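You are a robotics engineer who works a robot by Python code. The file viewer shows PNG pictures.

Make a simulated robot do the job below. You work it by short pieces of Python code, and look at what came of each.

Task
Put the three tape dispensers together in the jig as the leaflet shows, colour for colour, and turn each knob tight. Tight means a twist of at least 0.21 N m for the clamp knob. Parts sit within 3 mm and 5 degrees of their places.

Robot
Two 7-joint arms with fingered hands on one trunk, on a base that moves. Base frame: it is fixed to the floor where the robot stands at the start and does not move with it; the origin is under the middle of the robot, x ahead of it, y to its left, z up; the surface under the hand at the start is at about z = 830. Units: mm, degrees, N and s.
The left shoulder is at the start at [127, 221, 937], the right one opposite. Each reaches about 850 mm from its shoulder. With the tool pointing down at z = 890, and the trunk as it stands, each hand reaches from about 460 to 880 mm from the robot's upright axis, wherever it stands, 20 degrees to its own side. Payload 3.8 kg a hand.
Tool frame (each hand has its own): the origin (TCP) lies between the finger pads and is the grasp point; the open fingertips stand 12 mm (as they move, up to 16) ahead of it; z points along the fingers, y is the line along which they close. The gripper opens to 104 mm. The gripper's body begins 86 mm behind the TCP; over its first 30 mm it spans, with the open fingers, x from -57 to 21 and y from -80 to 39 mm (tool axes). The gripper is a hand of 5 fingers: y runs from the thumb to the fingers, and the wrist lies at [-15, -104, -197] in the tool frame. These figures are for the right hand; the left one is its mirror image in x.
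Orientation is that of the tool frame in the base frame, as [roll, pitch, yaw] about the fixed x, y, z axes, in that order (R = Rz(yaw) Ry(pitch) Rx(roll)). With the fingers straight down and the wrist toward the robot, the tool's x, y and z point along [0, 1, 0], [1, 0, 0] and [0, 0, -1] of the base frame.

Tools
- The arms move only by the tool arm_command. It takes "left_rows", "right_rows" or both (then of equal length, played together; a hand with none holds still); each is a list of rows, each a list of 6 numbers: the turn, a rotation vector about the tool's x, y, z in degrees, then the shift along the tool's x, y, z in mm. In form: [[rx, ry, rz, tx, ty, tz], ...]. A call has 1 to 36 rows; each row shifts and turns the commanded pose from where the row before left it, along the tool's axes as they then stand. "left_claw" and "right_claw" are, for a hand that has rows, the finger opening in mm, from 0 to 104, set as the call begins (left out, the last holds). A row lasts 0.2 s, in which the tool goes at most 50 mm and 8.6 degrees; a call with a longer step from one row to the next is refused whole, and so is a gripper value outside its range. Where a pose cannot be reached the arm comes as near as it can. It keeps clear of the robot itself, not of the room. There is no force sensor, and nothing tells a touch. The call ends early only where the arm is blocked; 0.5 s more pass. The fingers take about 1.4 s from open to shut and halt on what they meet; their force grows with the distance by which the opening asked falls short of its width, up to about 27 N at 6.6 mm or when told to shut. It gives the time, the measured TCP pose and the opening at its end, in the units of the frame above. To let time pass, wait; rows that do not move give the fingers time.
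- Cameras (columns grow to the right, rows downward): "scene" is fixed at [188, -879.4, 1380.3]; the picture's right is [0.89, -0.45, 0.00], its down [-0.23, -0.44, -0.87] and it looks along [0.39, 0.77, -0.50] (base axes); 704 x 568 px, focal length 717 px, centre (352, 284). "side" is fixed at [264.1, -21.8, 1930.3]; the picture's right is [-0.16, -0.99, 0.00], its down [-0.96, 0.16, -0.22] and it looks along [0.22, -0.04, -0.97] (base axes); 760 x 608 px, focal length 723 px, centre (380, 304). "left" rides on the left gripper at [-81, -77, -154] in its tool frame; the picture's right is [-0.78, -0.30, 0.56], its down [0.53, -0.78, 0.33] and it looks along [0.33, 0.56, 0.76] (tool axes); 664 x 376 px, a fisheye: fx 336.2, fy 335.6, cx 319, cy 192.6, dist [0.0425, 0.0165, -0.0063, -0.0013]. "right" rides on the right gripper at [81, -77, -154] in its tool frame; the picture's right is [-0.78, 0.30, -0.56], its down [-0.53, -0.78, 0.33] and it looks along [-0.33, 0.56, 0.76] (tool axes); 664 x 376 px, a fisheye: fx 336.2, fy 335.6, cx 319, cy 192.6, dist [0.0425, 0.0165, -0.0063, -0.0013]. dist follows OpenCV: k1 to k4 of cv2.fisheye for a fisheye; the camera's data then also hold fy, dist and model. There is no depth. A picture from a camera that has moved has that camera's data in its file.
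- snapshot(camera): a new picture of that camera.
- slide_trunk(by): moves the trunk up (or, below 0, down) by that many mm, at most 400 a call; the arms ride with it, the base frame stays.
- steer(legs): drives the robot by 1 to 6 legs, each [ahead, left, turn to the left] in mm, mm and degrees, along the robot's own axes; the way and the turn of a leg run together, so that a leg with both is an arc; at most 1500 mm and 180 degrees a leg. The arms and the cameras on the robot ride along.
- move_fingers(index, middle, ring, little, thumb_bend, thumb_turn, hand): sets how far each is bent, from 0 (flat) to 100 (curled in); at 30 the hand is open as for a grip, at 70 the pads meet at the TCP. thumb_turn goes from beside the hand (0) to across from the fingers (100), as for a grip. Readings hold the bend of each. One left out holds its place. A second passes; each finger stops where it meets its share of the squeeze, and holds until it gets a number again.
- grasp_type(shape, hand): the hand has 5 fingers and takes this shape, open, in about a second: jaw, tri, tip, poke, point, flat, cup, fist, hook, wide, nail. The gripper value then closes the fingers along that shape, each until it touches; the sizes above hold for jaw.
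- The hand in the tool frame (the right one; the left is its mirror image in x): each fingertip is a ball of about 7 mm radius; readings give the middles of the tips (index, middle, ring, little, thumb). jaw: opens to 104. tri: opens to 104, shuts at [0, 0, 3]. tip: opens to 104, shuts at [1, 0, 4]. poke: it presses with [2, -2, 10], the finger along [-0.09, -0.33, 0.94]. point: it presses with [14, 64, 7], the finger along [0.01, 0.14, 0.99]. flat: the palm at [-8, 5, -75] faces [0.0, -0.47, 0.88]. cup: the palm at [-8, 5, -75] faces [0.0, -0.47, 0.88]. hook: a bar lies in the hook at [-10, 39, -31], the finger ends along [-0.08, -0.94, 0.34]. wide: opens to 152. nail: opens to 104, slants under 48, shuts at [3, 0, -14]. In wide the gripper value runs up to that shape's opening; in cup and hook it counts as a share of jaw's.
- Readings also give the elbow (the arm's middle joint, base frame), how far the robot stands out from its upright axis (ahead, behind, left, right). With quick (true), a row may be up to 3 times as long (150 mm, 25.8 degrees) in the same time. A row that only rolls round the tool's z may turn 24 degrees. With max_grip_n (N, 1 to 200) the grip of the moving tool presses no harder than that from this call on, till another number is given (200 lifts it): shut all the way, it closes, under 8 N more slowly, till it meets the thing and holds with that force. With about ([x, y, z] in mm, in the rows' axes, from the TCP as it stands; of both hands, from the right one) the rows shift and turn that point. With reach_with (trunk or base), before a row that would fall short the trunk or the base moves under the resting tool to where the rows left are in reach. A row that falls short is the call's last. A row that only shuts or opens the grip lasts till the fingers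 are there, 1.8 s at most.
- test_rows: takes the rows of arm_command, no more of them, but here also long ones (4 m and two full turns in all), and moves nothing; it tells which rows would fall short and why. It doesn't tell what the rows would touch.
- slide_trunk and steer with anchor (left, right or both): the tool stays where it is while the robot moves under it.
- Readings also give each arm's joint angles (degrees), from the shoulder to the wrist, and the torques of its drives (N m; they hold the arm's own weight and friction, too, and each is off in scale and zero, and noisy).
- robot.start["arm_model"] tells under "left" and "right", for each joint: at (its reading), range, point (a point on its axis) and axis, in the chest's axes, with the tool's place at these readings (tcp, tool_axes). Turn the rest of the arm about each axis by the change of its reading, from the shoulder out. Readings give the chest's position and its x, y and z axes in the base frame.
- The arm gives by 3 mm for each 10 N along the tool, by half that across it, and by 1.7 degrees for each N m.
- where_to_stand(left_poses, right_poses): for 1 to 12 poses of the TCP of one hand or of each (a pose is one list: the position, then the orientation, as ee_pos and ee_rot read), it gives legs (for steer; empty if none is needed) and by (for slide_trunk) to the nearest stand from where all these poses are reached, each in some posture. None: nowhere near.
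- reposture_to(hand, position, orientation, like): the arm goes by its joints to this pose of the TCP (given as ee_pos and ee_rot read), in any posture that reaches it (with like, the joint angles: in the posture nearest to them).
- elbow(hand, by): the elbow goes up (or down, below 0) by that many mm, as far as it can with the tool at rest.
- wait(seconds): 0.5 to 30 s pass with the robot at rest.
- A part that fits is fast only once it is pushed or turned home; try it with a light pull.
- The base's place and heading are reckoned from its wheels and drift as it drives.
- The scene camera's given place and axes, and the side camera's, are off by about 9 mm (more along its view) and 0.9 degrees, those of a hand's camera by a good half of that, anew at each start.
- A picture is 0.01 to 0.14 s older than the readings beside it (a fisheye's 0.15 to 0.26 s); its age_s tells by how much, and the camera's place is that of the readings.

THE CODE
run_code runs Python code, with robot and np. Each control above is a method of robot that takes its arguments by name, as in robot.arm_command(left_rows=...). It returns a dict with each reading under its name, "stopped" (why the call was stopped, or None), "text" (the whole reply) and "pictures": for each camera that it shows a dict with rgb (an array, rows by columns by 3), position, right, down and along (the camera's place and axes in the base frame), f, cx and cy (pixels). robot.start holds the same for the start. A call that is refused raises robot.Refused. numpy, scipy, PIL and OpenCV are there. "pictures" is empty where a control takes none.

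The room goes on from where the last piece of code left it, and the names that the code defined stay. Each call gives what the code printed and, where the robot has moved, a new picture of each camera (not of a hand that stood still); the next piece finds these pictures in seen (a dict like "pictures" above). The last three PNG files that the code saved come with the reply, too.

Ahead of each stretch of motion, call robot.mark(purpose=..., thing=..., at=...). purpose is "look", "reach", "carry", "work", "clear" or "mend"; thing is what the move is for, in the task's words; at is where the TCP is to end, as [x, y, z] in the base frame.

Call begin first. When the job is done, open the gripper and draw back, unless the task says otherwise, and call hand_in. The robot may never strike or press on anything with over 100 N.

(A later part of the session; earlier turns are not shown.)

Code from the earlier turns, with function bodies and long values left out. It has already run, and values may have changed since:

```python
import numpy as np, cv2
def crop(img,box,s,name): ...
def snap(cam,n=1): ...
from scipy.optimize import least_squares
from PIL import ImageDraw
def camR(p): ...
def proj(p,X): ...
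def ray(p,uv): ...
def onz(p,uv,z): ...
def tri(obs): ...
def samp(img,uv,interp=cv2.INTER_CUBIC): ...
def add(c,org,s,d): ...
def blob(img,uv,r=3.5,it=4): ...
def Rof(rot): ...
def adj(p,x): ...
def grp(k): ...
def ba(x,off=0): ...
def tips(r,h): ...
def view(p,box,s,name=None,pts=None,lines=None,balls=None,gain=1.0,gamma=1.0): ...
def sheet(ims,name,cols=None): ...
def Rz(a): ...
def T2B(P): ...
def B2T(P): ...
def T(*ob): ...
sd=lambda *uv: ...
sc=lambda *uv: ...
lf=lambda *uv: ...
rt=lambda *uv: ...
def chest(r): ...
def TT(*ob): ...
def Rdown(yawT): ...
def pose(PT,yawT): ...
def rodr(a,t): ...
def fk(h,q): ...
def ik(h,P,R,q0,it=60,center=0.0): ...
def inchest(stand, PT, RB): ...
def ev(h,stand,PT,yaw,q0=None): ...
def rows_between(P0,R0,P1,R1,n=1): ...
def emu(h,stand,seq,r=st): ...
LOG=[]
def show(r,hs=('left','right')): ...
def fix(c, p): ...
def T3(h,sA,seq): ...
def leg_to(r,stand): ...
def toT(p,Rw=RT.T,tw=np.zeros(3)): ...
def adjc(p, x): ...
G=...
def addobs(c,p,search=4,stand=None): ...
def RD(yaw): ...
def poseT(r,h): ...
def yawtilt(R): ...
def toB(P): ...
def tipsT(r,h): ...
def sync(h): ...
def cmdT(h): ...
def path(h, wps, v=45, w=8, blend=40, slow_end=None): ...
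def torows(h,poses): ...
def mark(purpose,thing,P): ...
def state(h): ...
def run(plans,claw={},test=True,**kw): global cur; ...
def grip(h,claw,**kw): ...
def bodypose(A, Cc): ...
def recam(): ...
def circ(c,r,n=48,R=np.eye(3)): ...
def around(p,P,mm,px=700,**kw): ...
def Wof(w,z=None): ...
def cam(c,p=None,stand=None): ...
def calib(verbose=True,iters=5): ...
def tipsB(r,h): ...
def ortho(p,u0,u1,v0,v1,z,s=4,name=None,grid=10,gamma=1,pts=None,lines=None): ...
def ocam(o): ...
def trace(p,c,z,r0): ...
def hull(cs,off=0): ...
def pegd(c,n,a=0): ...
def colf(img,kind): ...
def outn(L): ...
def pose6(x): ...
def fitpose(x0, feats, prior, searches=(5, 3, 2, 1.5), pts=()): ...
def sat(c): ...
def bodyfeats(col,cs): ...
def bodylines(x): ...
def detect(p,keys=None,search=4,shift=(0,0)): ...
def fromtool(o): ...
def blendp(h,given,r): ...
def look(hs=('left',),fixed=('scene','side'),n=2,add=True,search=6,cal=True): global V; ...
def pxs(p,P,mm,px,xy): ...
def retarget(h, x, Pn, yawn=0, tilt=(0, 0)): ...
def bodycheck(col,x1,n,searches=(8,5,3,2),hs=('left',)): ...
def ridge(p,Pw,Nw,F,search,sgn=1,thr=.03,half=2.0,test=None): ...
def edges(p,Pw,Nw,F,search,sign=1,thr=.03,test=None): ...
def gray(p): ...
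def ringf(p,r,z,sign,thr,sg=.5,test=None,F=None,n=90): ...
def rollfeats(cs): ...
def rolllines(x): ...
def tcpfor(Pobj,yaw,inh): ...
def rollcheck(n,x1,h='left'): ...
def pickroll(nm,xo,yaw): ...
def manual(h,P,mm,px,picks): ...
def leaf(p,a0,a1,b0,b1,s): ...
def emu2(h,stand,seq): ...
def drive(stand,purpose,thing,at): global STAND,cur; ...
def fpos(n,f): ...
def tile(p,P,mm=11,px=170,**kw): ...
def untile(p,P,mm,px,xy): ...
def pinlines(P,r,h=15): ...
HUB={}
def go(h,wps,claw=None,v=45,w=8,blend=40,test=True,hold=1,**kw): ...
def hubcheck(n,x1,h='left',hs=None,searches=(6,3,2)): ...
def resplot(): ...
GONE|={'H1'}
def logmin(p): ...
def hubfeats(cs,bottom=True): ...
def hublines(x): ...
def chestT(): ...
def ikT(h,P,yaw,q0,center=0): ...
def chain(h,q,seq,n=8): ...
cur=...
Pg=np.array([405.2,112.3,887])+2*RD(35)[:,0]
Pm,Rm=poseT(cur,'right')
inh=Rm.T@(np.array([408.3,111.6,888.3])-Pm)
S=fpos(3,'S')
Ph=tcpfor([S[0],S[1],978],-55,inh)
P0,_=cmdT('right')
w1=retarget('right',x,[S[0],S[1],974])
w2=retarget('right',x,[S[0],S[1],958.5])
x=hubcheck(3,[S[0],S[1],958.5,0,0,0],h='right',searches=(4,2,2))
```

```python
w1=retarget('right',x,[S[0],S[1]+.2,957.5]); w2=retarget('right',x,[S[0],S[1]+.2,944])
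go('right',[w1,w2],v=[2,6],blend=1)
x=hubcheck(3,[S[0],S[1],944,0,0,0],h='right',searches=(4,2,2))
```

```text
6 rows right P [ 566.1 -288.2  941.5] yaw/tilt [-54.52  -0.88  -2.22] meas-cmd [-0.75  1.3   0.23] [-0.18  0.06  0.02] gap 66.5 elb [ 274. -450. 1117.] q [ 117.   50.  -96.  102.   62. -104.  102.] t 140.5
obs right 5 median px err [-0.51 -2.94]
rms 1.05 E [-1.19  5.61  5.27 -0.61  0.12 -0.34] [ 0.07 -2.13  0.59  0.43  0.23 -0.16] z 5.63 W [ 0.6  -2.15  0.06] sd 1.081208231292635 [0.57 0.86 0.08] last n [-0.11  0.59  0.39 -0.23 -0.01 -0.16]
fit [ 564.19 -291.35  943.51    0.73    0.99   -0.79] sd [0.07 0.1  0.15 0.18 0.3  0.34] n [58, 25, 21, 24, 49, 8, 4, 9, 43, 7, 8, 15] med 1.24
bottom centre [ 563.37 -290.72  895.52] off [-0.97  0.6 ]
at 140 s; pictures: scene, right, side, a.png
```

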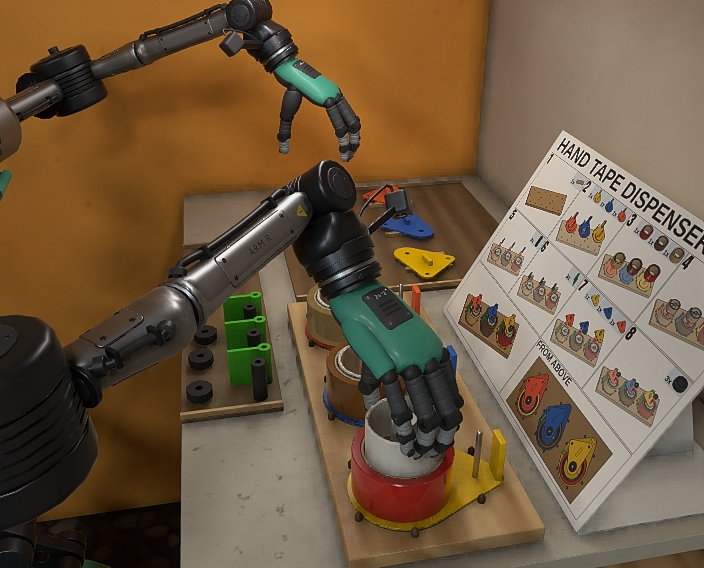

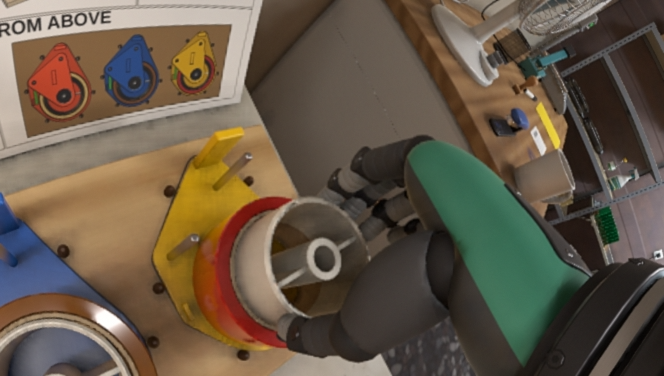

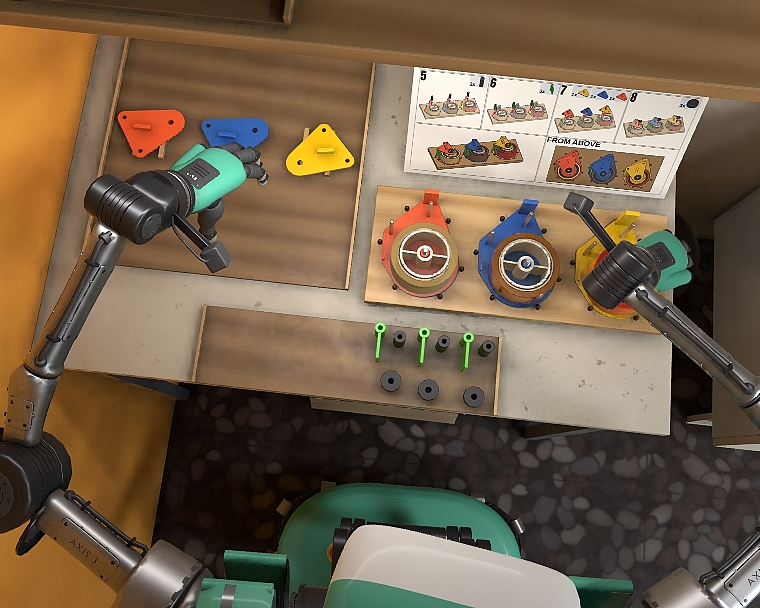

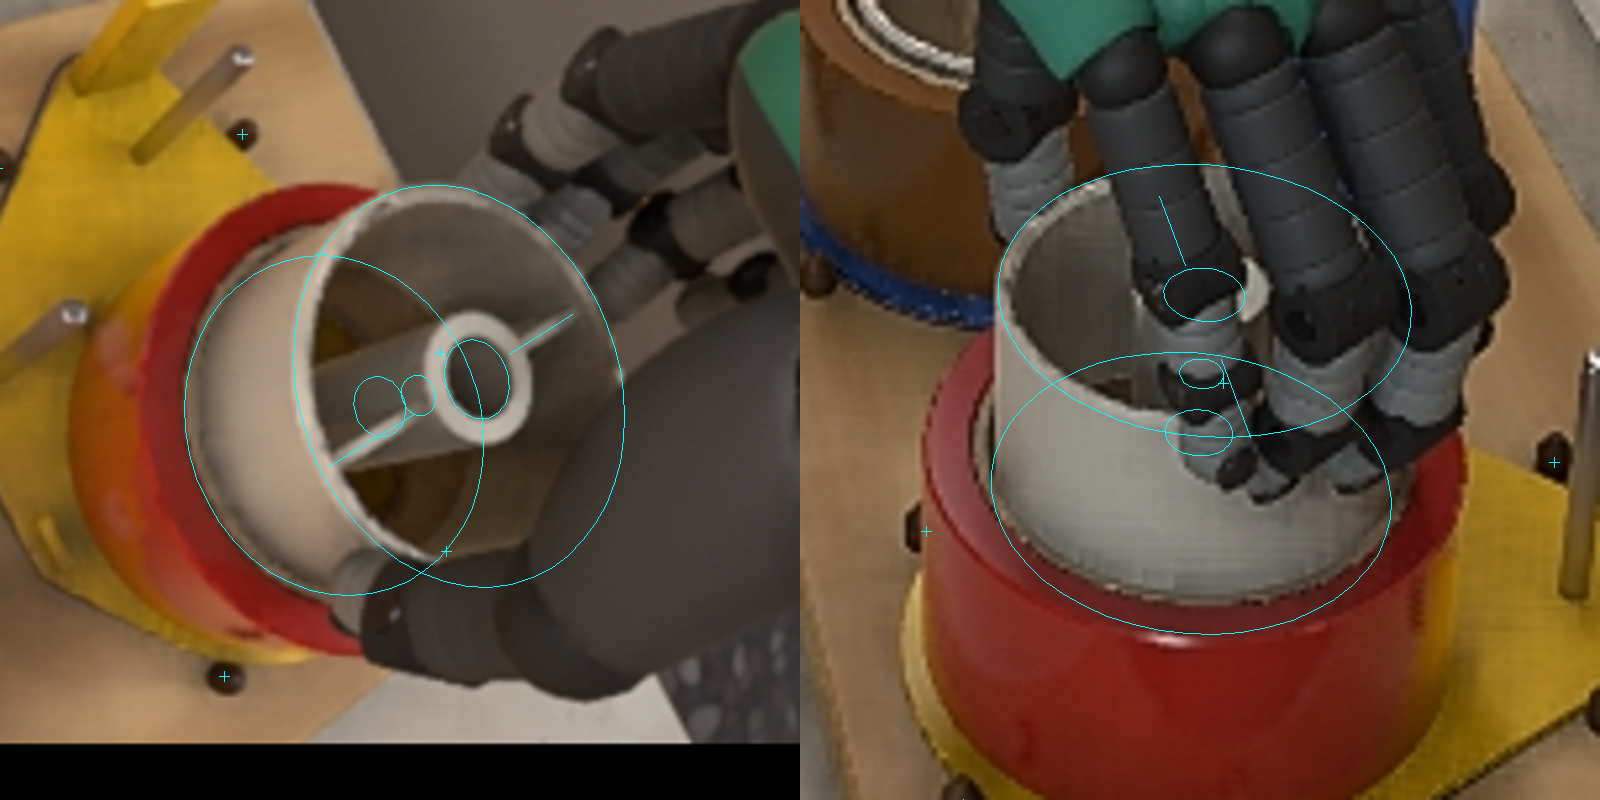

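```python
P0,R0=cmdT('right')
go('right',[(P0+[0,0,-20],R0)],v=8,hold=0)
mark('clear','hub 3',P0+[0,0,45])
run({'right':[cmdT('right')]*2},{'right':88},False)
go('right',[(P0+[0,0,45],R0)],v=30)
look(('right',))
x,M=fitpose([S[0],S[1],910,0,0,0],hubfeats([V['right'],V['scene'],V['side']],False),np.array([5,5,5,3,3,5]),searches=(4,2,2))
sheet([around(V['right'],x[:3],80,800,lines=hublines(x)),around(V['scene'],x[:3],75,800,lines=hublines(x))],'a.png')
```

```text
4 rows right P [ 566.7 -290.1  920.9] yaw/tilt [-54.53  -0.88  -2.22] meas-cmd [-0.08 -0.7  -0.37] [-0.18  0.06  0.02] gap 66.8 elb [ 277. -447. 1104.] q [ 115.   50.  -97.  102.   61. -103.  103.] t 141.8
2 rows right P [ 566.9 -290.2  921. ] yaw/tilt [-54.53  -0.88  -2.22] meas-cmd [ 0.13 -0.74 -0.27] [-0.18  0.06  0.02] gap 88.2 elb [ 277. -447. 1104.] q [ 115.   50.  -97.  102.   61. -103.  103.] t 143.1
5 rows right P [ 566.5 -288.7  986.1] yaw/tilt [-54.53  -0.88  -2.22] meas-cmd [-0.27  0.71 -0.17] [-0.18  0.06  0.02] gap 88.2 elb [ 280. -447. 1119.] q [ 119.   49.  -91.  100.   64. -109.   98.] t 144.3
obs right 4 median px err [ 1.34 -2.51]
rms 1.07 E [-1.16  5.6   5.29 -0.6   0.11 -0.35] [-0.13 -1.89  0.76  0.44  0.22 -0.17] z 5.59 W [ 0.55 -2.03  0.05] sd 1.0801736997192124 [0.56 0.85 0.08] last n [-1.44  1.26  2.98 -0.16 -0.25 -0.06]
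fit [ 564.36 -292.73  910.4    -0.18   -0.35   -1.59] sd [0.06 0.07 0.1  0.22 0.33 0.21] n [89, 29, 21, 87, 24, 21, 38, 15, 14] med 0.7
at 144 s; pictures: scene, right, side, a.png
```

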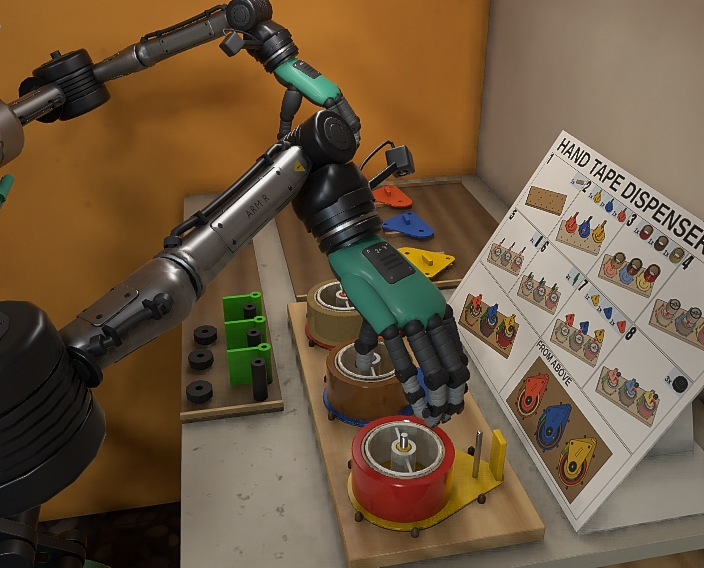

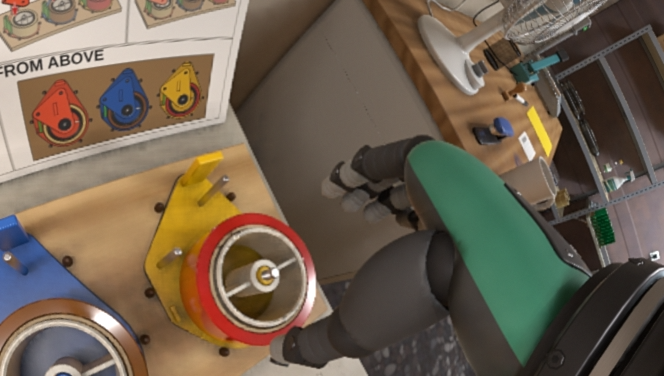

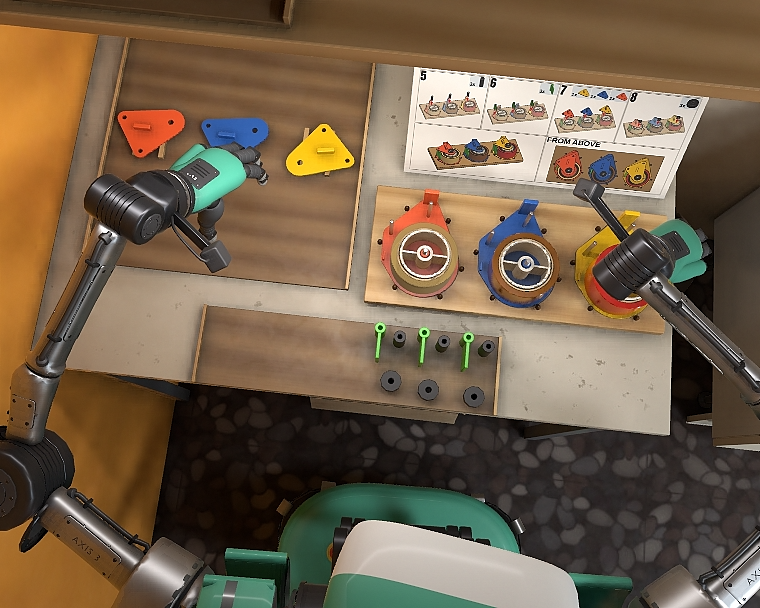

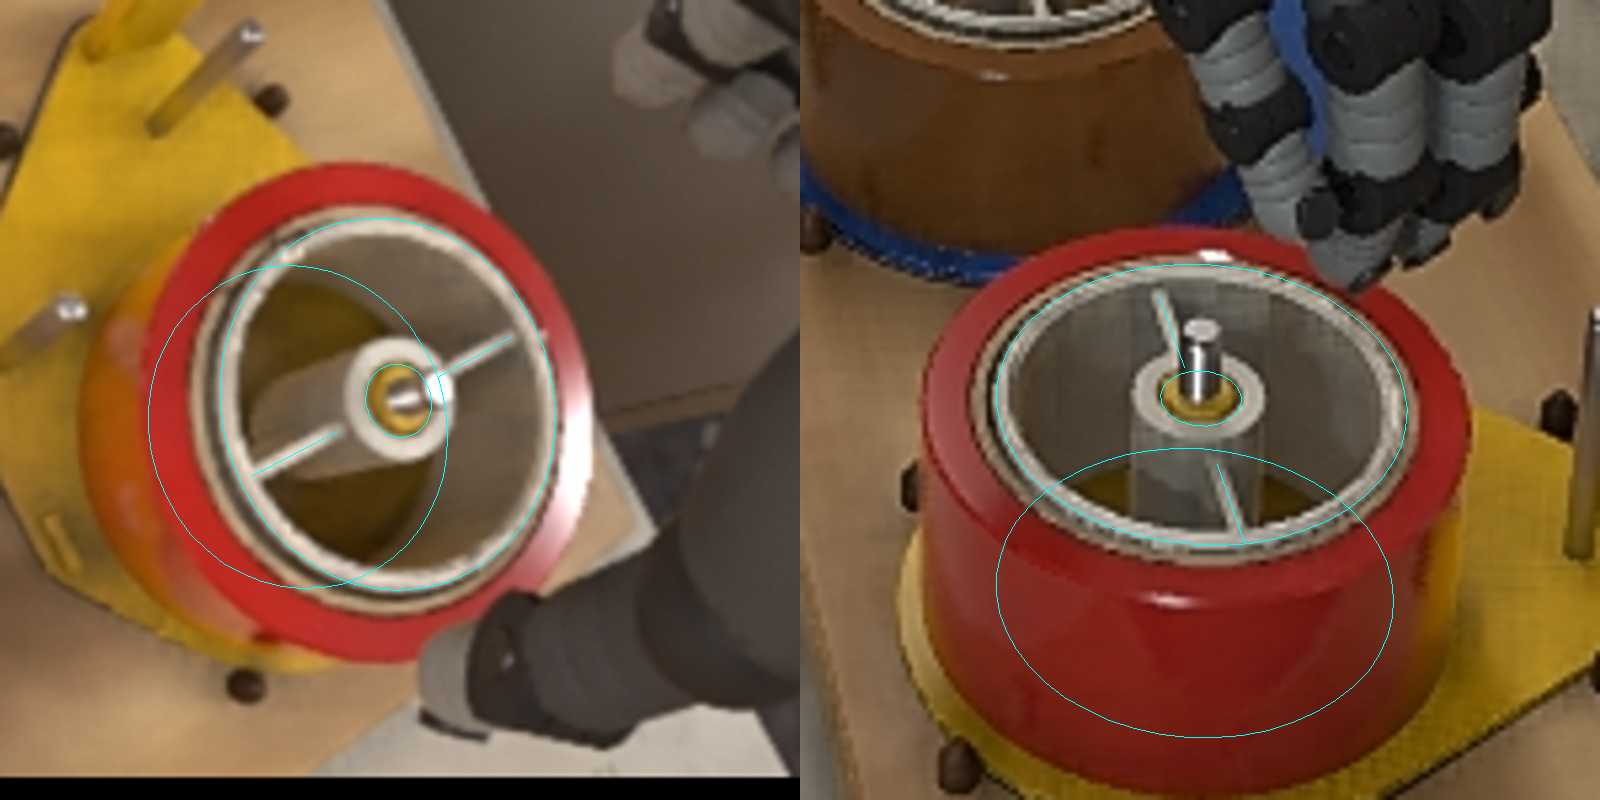

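```python
Pr=G['X']['R3'].copy(); print(Pr)
mark('reach','roller',Pr+[0,0,-1])
cur=robot.grasp_type(shape='tip',hand='right'); LOG.append(cur); print(cur['right_fingertips'],cur['right_bend'],cur['right_finger_gap'])
P0,R0=cmdT('right')
go('right',[([Pr[0],Pr[1]-10,965],0),([Pr[0],Pr[1],918],0)],claw=34,v=[48,25],blend=30)
print(cur['right_fingertips'],cur['right_bend'],cur['right_finger_gap'])
look(('right','left'))
L=[circ(Pr,8.75),circ(Pr,3.7),circ(Pr-[0,0,52],8.75)]; tb=tipsT(cur,'right')
sheet([around(V['right'],Pr,60,800,lines=L,balls=tb,gamma=.7),around(V['scene'],Pr,60,800,lines=L,balls=tb,gamma=.7)],'a.png')
```

```text
[439.5  -98.1  893.42]
[[0.7, 58.3, 2.0], [-11.0, -3.3, -42.5], [-24.6, -8.4, -50.3], [-36.1, -9.3, -56.9], [-0.4, -58.3, 1.3]] [31.0, 90.0, 92.0, 93.0, 30.0, 97.0] 97.4
12 rows right P [439.  -97.9 917.2] yaw/tilt [-0.19 -0.   -0.1 ] meas-cmd [-0.53  0.22 -0.81] [-0.1   0.   -0.19] gap 34.1 elb [ 292. -437. 1103.] q [115.  47. -90. 133.  64. -89.  88.] t 148.0
[[0.2, 23.7, 4.6], [-9.4, -3.4, -46.8], [-25.0, -7.8, -54.9], [-35.7, -7.7, -61.1], [0.1, -25.0, 2.9]] [56.0, 93.0, 95.0, 96.0, 58.0, 100.0] 34.1
obs right 11 median px err [-1.41  3.12]
obs left 12 median px err [ 0.95 -1.39]
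rms 1.07 E [-1.1   5.66  5.37 -0.59  0.1  -0.35] [ 0.02 -2.1   0.47  0.43  0.25 -0.18] z 5.72 W [ 0.44 -1.87  0.04] sd 1.0781492304605722 [0.55 0.83 0.08] last n [ 0.13  0.9   1.34 -0.02 -0.1   0.06]
at 148 s; pictures: scene, right, side, a.png
```

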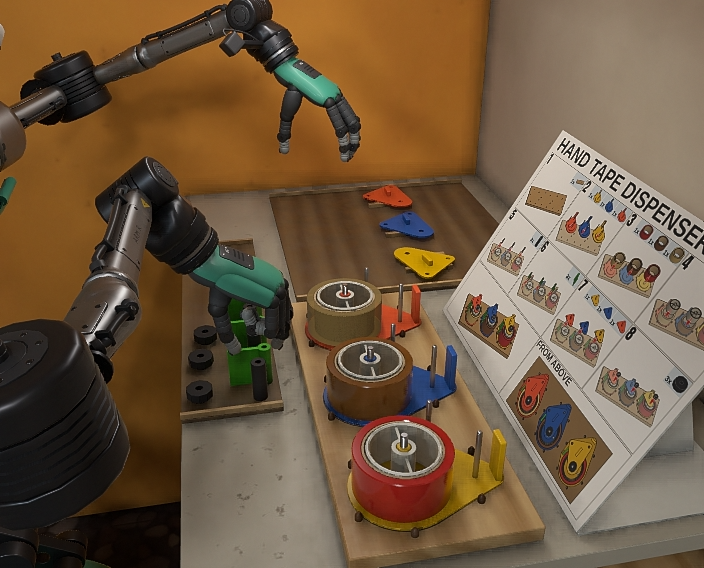

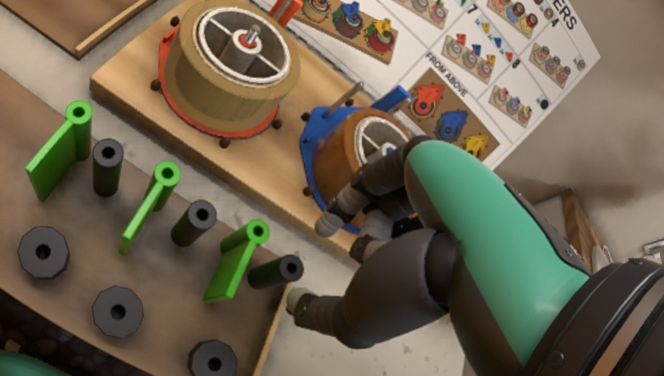

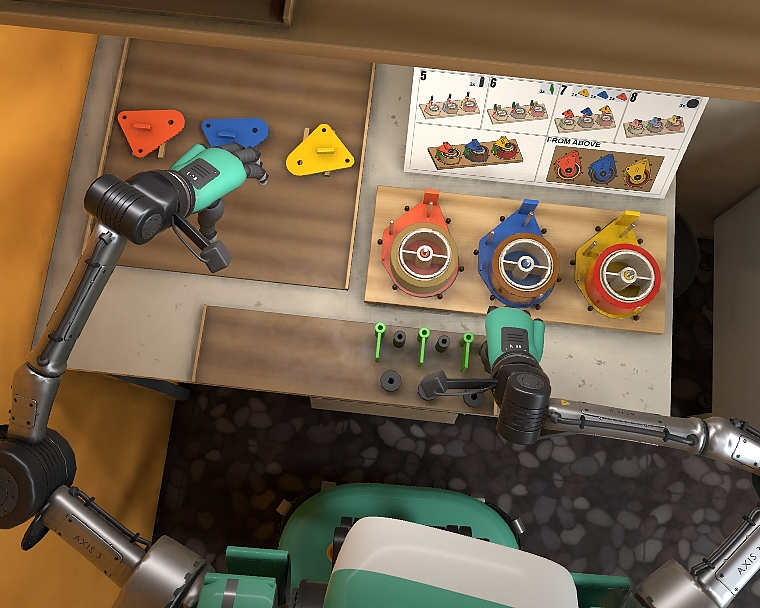

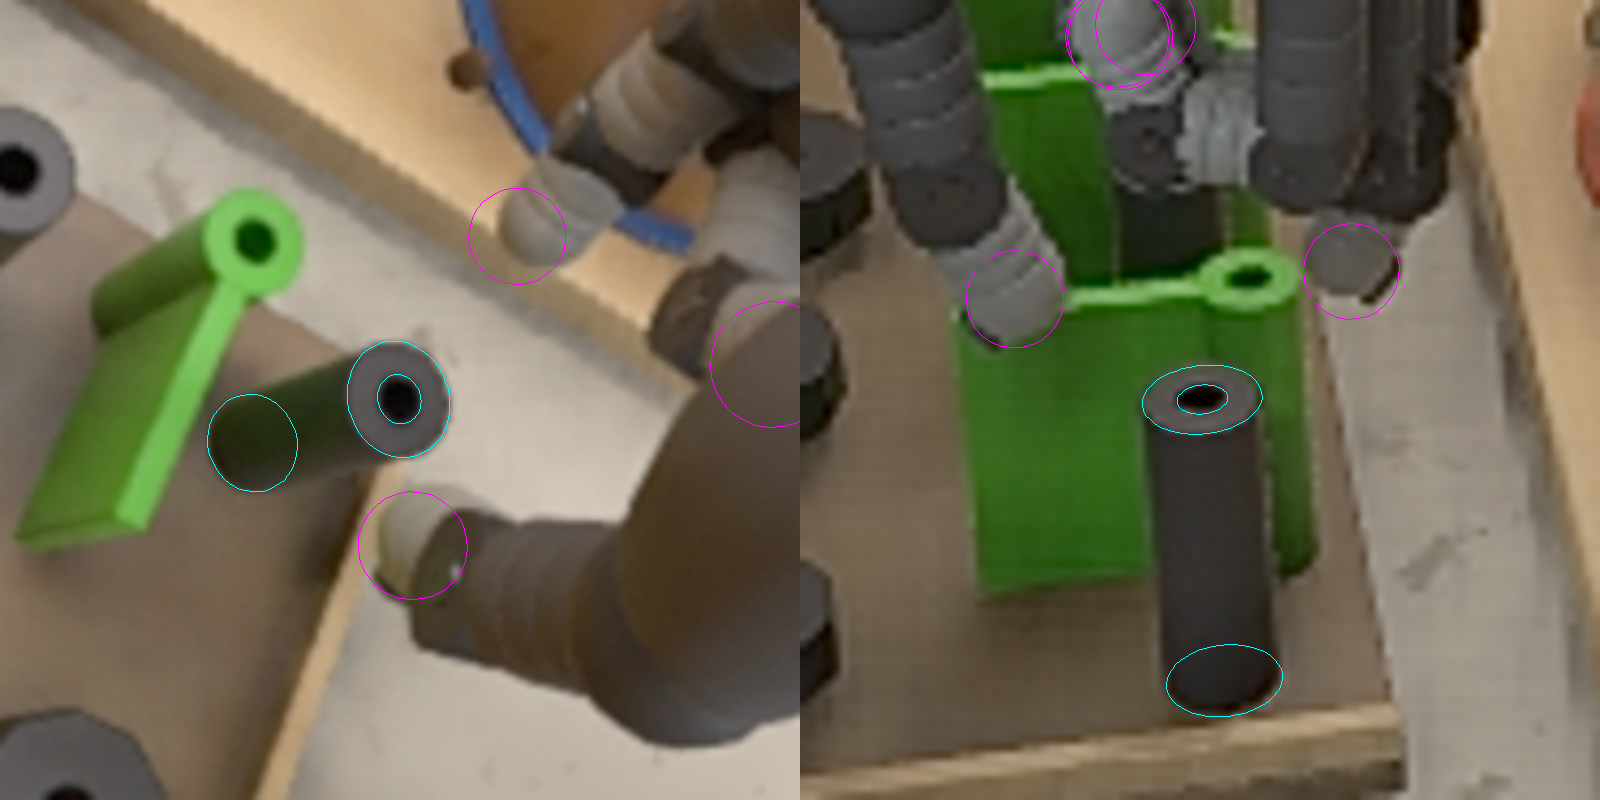

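```python
ims=[]
for i in (0,4):
    for c_ in ('right','scene'):
        ims.append(tile(V[c_],tb[i],16,400,gamma=.6,lines=[circ(tb[i],.3,8)]))
sheet(ims,'a.png',2)
for i,(a,b) in {0:((545,222),(552,255)),4:((428,548),(205,300))}.items():
    X,e=tri([(V['right'],pxs(V['right'],Pr,60,800,a)),(V['scene'],pxs(V['scene'],Pr,60,800,b))]); print(i,X.round(1),tb[i].round(1),e.round(1))
```

```text
0 [463.9 -98.8 917.2] [462.5 -97.7 912.7] [-0.2  0.6  1.  -0.7]
4 [413.7 -99.  915.9] [413.8 -97.6 914.4] [-0.2  0.6  1.1 -0.4]
at 148 s; pictures: a.png
```

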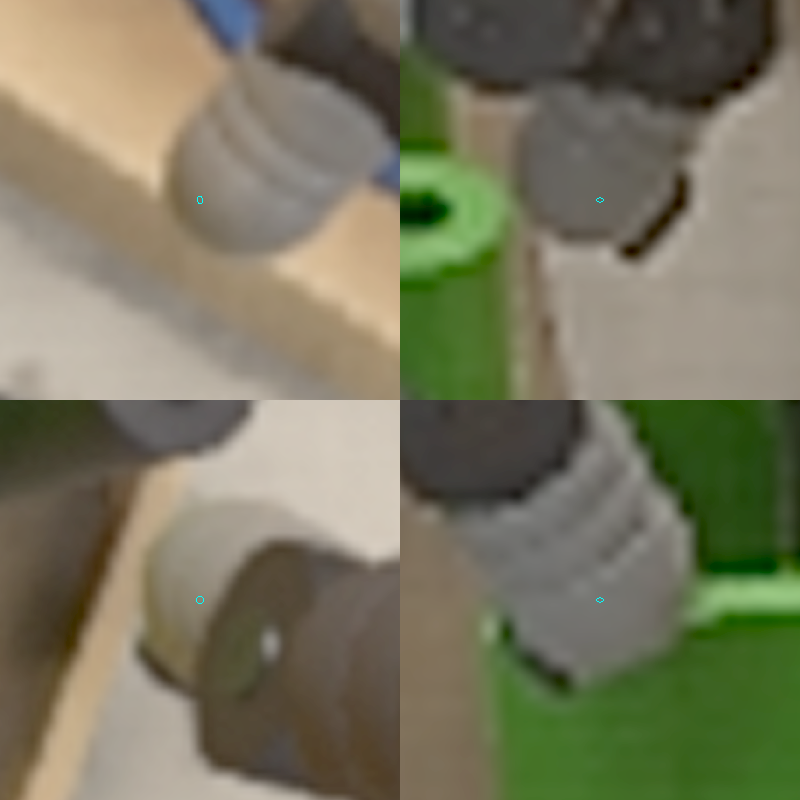

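```python
Pg=np.array([Pr[0]+.7,Pr[1]+.7,890])
go('right',[(Pg,0)],v=14,hold=0)
grip('right',10,max_grip_n=10)
GONE.add('R3')
look(('right',))
tb=tipsT(cur,'right')
sheet([around(V['right'],Pr-[0,0,15],50,800,lines=L,balls=tb,gamma=.7),around(V['scene'],Pr-[0,0,15],50,800,lines=L,balls=tb,gamma=.7)],'a.png')
```

```text
4 rows right P [440.  -98.6 889.1] yaw/tilt [-0.29 -0.1  -0.1 ] meas-cmd [-0.19 -1.18 -0.88] [-0.1   0.1  -0.29] gap 34.1 elb [ 291. -437. 1090.] q [113.  47. -94. 133.  59. -87.  90.] t 149.2
1 rows right P [440.1 -97.6 890.7] yaw/tilt [-0.29  0.   -0.  ] meas-cmd [-0.05 -0.21  0.72] [-0.   -0.   -0.29] gap 13.1 elb [ 289. -436. 1095.] q [113.  47. -94. 133.  59. -87.  90.] t 150.5
tips [[0.5, 12.3, 4.3], [-7.6, -2.4, -52.4], [-25.5, -6.6, -59.6], [-36.3, -6.9, -65.5], [0.1, -13.9, 2.6]] bend [65.0, 96.0, 98.0, 99.0, 64.0, 100.0]
obs right 12 median px err [ 2.45 -0.53]
rms 1.07 E [-1.1   5.65  5.41 -0.59  0.09 -0.36] [-0.33 -2.03  0.39  0.45  0.29 -0.2 ] z 5.71 W [ 0.42 -1.69  0.03] sd 1.0768619881753114 [0.55 0.81 0.08] last n [-1.27  0.17 -0.37 -0.02  0.04  0.01]
at 151 s; pictures: scene, right, side, a.png
```

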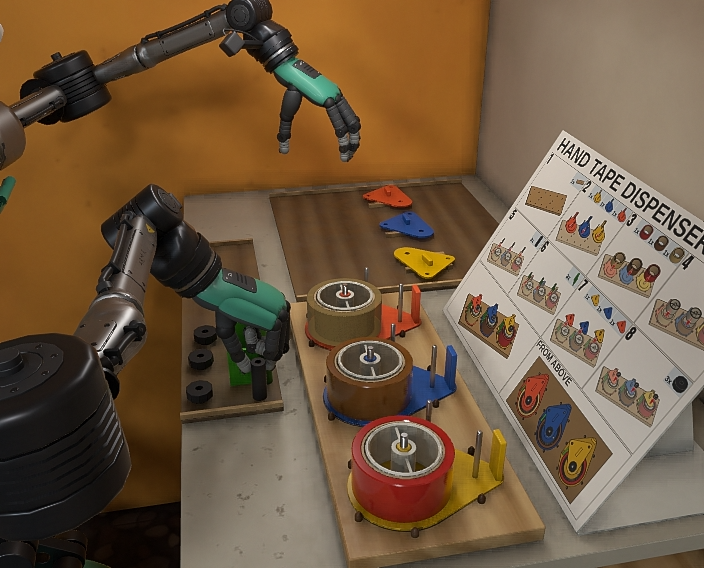

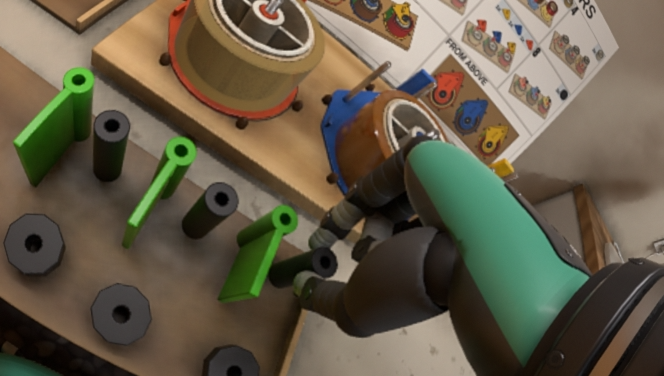

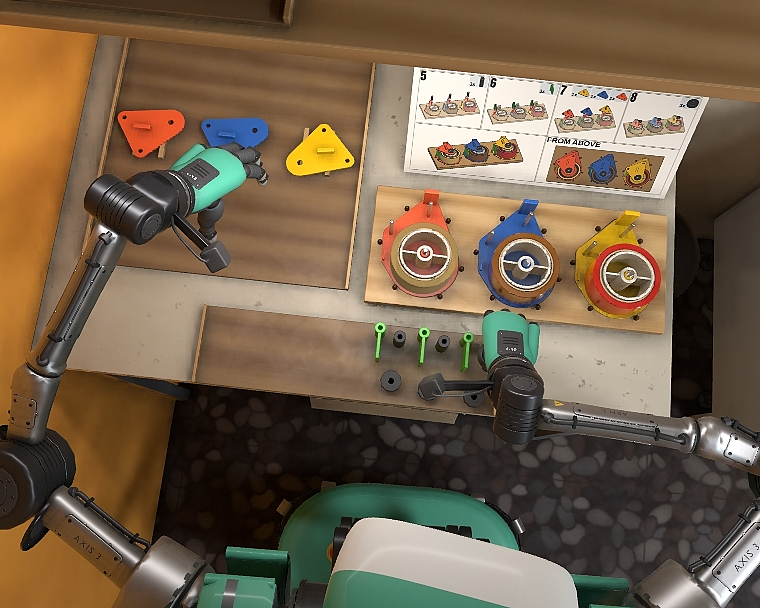

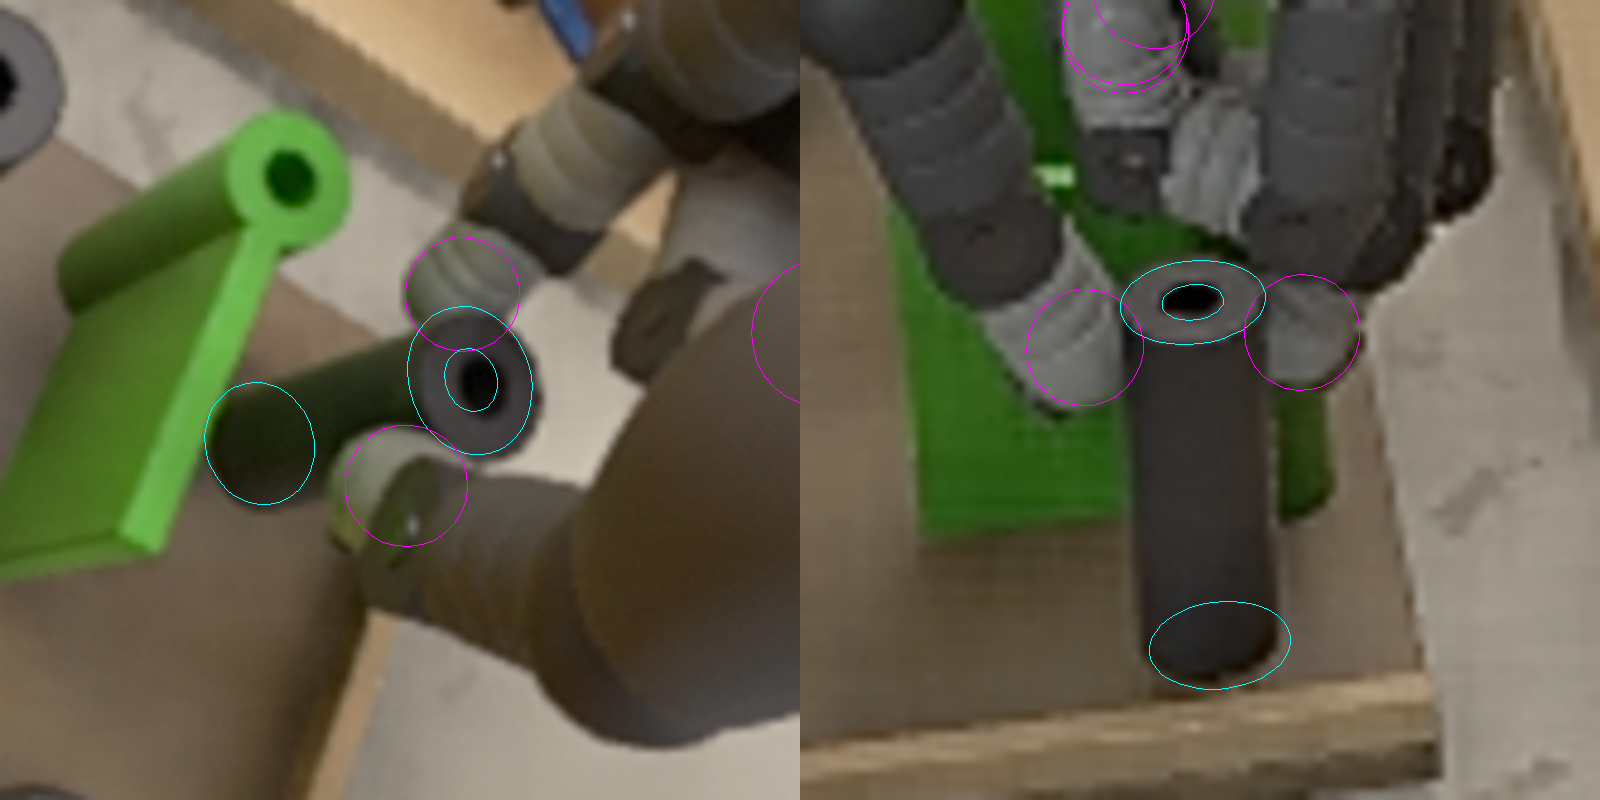

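```python
A=fpos(3,'A'); P0,R0=cmdT('right'); inhR=np.array([439.5,-98.1,893.4])-P0; print(A,inhR)
Ph=A+[0,0,52+9]-inhR
mark('carry','roller',Ph-[0,0,55])
go('right',[(P0+[0,0,108],0),(Ph+[0,0,20],0),(Ph,0)],v=[35,45,18],blend=[35,15])
look(('right',))
Q=A+[0,0,61]; L=[circ(Q,8.75),circ(Q,3.7),circ(Q-[0,0,52],8.75)]+pinlines(A,2.75)
sheet([around(V['right'],A+[0,0,20],60,800,lines=L,gamma=.7),around(V['scene'],A+[0,0,20],60,800,lines=L,gamma=.7)],'a.png')
```

```text
[ 640.33 -292.78  917.  ] [-0.66 -0.76  3.41]
13 rows right P [ 641.9 -293.2  975.5] yaw/tilt [-0.21  0.   -0.  ] meas-cmd [ 0.88 -1.2   0.92] [-0.   -0.   -0.21] gap 11.1 elb [ 259. -469. 1098.] q [114.  56. -86.  89.  74. -72.  37.] t 153.6
obs right 6 median px err [1.35 0.32]
rms 1.07 E [-1.09  5.63  5.41 -0.59  0.09 -0.36] [-0.31 -1.92  0.5   0.47  0.27 -0.2 ] z 5.71 W [ 0.4  -1.66  0.03] sd 1.0760805707103485 [0.54 0.81 0.08] last n [-0.4   0.35  0.89  0.17 -0.22 -0.12]
at 154 s; pictures: scene, right, side, a.png
```

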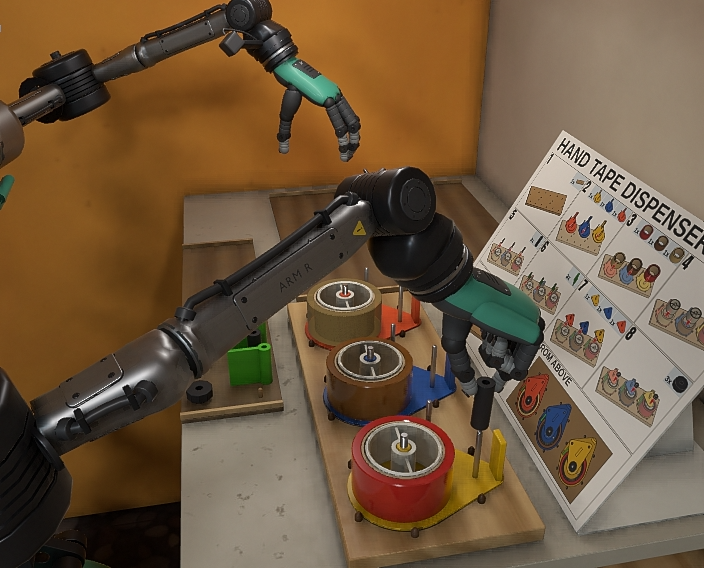

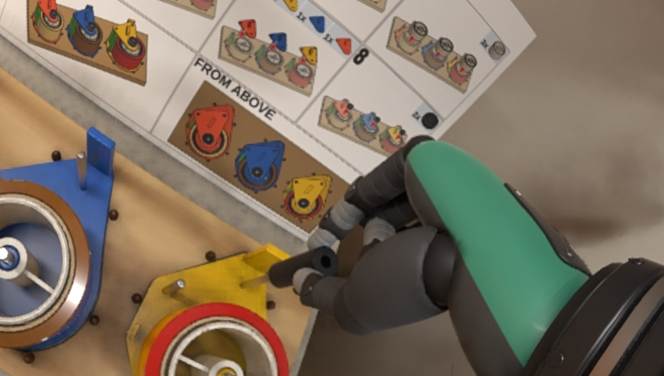

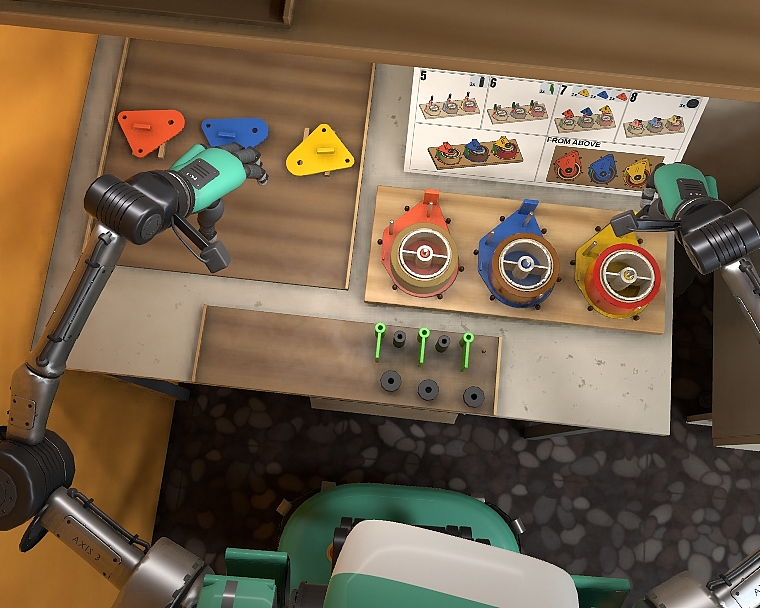

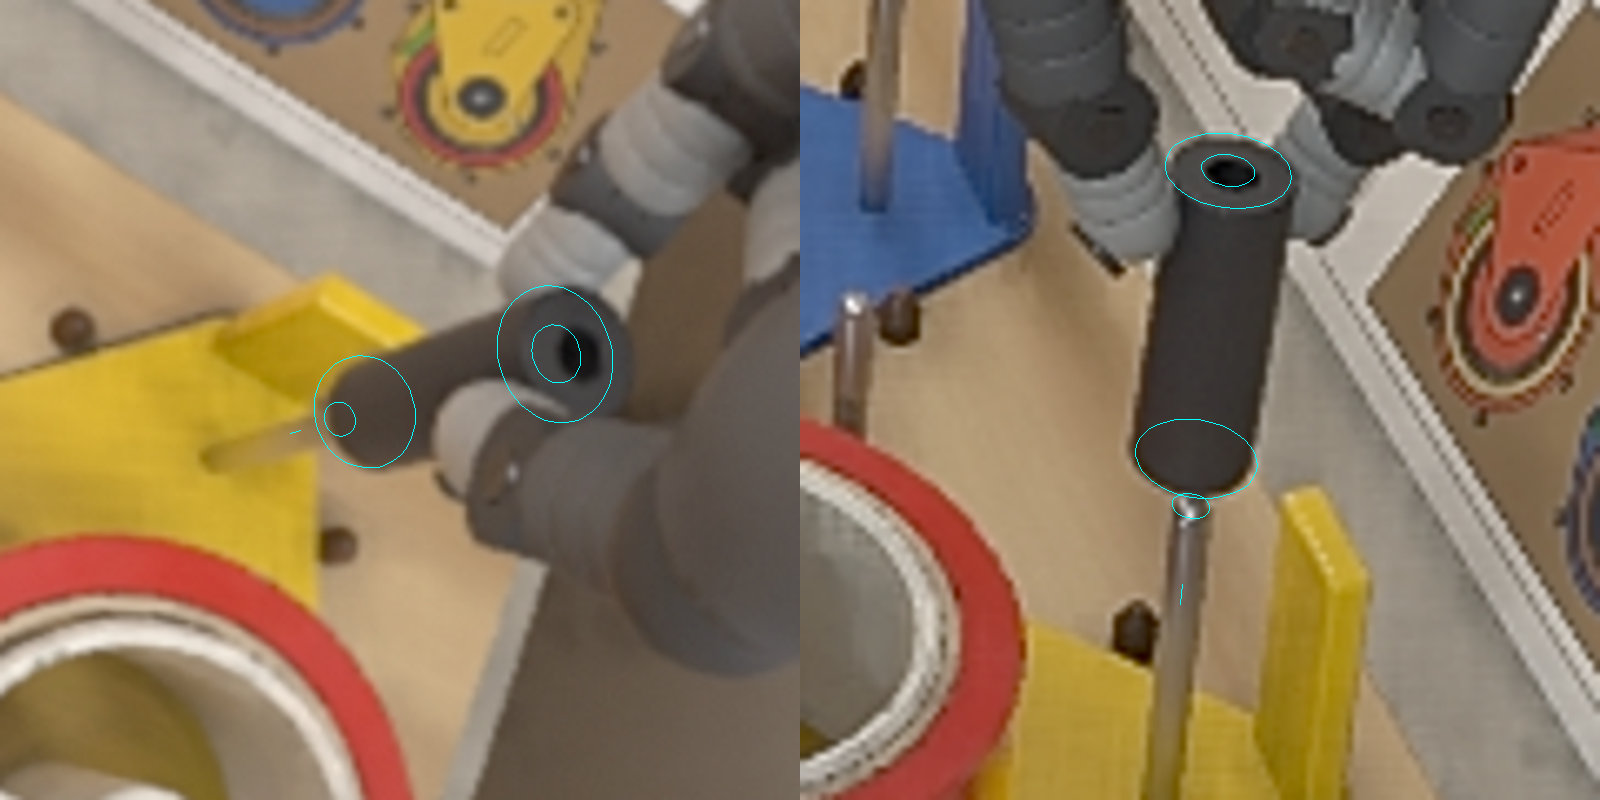

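```python
def fitpose(x0,feats,prior,searches=(5,3,2,1.5),pts=()):
    x=np.array(x0,float); x0=x.copy()
    for s in searches:
        P,R=pose6(x); M=[]
        for p,Pm,Nm,F,sign,thr,test,sg in feats(x):
            if len(Pm)==0: continue
            if isinstance(Nm,tuple): Nw=(Nm[0]@R.T,np.cross(Nm[0],Nm[1])@R.T)   # (normal, tangent)
            else: Nw=(Nm@R.T,np.tile(R[:,2],(len(Pm),1)))
            e,nn,ok=edges(p,Pm@R.T+P,Nw,F,s,sign,thr,test)
            if ok.any(): M.append((p,Pm[ok],e[ok],nn[ok],sg))
        def res(x):
            P,R=pose6(x)
            return np.concatenate([((proj(p,Pm@R.T+P)-e)*nn).sum(1)/sg for p,Pm,e,nn,sg in M]+[(proj(p,R@np.array(Pm)+P)-uv)/sg for p,Pm,uv,sg in pts]+[(x-x0)/prior])
        for fs in (3,1):
            so=least_squares(res,x,loss='cauchy',f_scale=fs); x=so.x
    sd=np.sqrt(np.diag(np.linalg.inv(so.jac.T@so.jac)))
    print('fit',x.round(2),'sd',sd.round(2),'n',[len(m[1]) for m in M],'med',np.median(np.abs(so.fun)).round(2)); return x,M
RR,RH=8.45,51.5
def lg(p): return np.log(p['rgb'].astype(np.float32).max(2)+15)*.4
def sides(p,x,r,z0,z1,n=20,c=(0,0)):
    P,R=pose6(x); cv_=(p['position']-P)@R-[c[0],c[1],0]; d=np.hypot(*cv_[:2]); a0=np.arctan2(cv_[1],cv_[0]); da=np.arccos(min(.99,r/d)); out=[]
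    for a in (a0+da,a0-da):
        N=np.array([np.cos(a),np.sin(a),0]); z=np.linspace(z0,z1,n)
        out.append((r*N+[c[0],c[1],0]+z[:,None]*[0,0,1.],(np.tile(N,(n,1)),np.tile([0,0,1.],(n,1)))))
    return out,a0,da
def rolfeats(cs,zmin=None):
    Fs=[lg(p) for p in cs]
    def feats(x):
        out=[]
        for p,F in zip(cs,Fs):
            dk=lambda i,o:i.max(1)<85
            out.append(ringf(p,3.5,0,-1,.08,F=F,n=16,test=lambda i,o:o.max(1)<130))
            sd_,a0,da=sides(p,x,RR,-14,-RH+1 if zmin is None else zmin)
            for L,N in sd_: out.append((p,L,N,F,-1,.08,dk,.5))
            if zmin is None:
                a=np.linspace(a0-da,a0+da,16); N=np.stack([np.cos(a),np.sin(a),0*a],1); out.append((p,RR*N-[0,0,RH],N,F,-1,.08,dk,.5))
        return out
    return feats
def rollines(x,r=RR):
    P,R=pose6(x); return [L@R.T+P for L in (circ([0,0,0],r),circ([0,0,0],3.6),circ([0,0,-RH],r))]
def showM(p,M,P,mm,px,**kw):
    im=around(p,P,mm,px,**kw); uv=proj(p,np.array(P,float)); k=int(mm*p['f']/np.linalg.norm(P-p['position'])); o=np.array([int(round(uv[0]-k)),int(round(uv[1]-k))]); d=ImageDraw.Draw(im)
    for m in M:
        if m[0] is p:
            for q in (m[2]-o)*(px/2/k): d.rectangle([q[0]-1,q[1]-1,q[0]+1,q[1]+1],fill=(255,0,255))
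    return im
def rolcheck(n,x0,cams=('right','scene'),searches=(6,3,2,1.5),zmin=None):
    A=fpos(n,'A'); cs=[V[c] for c in cams]
    x,M=fitpose(x0,rolfeats(cs,zmin),np.array([4,4,4,4,4,1]),searches=searches)
    b=pose6(x)[0]+pose6(x)[1]@[0,0,-RH]; print('bottom',b.round(2),'off',(b-A).round(2))
    L=rollines(x)+[circ(A,2.75),circ([A[0],A[1],860],2.75)]
    sheet([showM(p,M,x[:3]-[0,0,50],65,800,lines=L,gamma=.7) for p in cs[:2]],'a.png'); return x
x=rolcheck(3,[Q[0]+1,Q[1]-1.5,Q[2]+1,0,0,0])
# check of radius and height on the standing rollers
for k in ('R1','R2'): xx,M=fitpose([*G['X'][k],0,0,0],rolfeats([V['side'],V['left']]),np.array([4,4,4,4,4,1]),searches=(2,1.5))
```

```text
fit [ 641.01 -295.01  978.92    2.11    1.94    0.  ] sd [0.2  0.2  0.28 0.34 0.32 1.  ] n [15, 8, 20, 10, 16, 20, 20, 15] med 0.62
bottom [ 639.27 -293.11  927.48] off [-1.06 -0.33 10.48]
Traceback (most recent call last):
  File "code90", line 55, in <module>
    for k in ('R1','R2'): xx,M=fitpose([*G['X'][k],0,0,0],rolfeats([V['side'],V['left']]),np.array([4,4,4,4,4,1]),searches=(2,1.5))
                                                                              ~^^^^^^^^
KeyError: 'left'
at 154 s; pictures: a.png
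```

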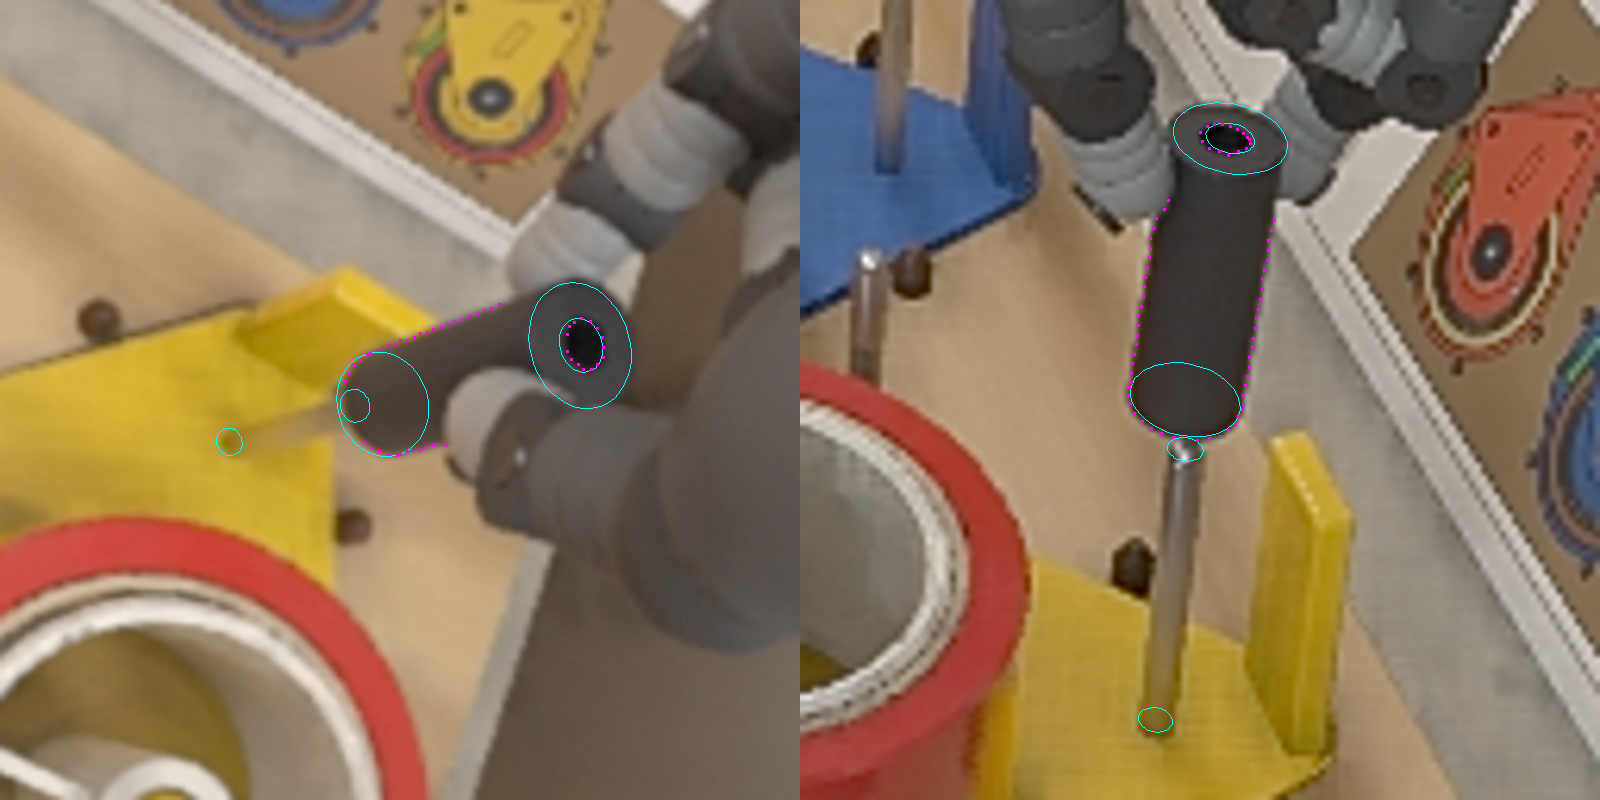

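```python
At=A+[-.2,-.8,0]
w1=retarget('right',x,At+[0,0,RH+4]); w2=retarget('right',x,At+[0,0,RH-7])
go('right',[w1,w2],v=[4,4.5],blend=1)
look(('right',))
x=rolcheck(3,[*(At+[0,0,RH-7]),0,0,0])
```

```text
7 rows right P [ 639.7 -290.4  957.4] yaw/tilt [-0.23  2.09 -2.11] meas-cmd [-0.54  0.35  0.35] [ 0.01 -0.16 -0.26] gap 11.9 elb [ 253. -475. 1093.] q [112.  57. -88.  93.  69. -70.  40.] t 155.5
obs right 5 median px err [0.   0.87]
rms 1.07 E [-1.1   5.62  5.46 -0.59  0.09 -0.36] [-0.41 -1.99  0.53  0.47  0.29 -0.21] z 5.72 W [ 0.36 -1.73  0.04] sd 1.0756295889763126 [0.54 0.81 0.08] last n [-0.45 -0.3   0.25  0.08  0.07 -0.11]
fit [ 639.22 -293.11  961.33   -0.34   -0.91    0.  ] sd [0.14 0.14 0.17 0.27 0.24 1.  ] n [16, 7, 20, 15, 16, 20, 20, 16] med 0.47
bottom [ 640.03 -293.41  909.83] off [-0.3  -0.63 -7.17]
at 156 s; pictures: scene, right, side, a.png
```

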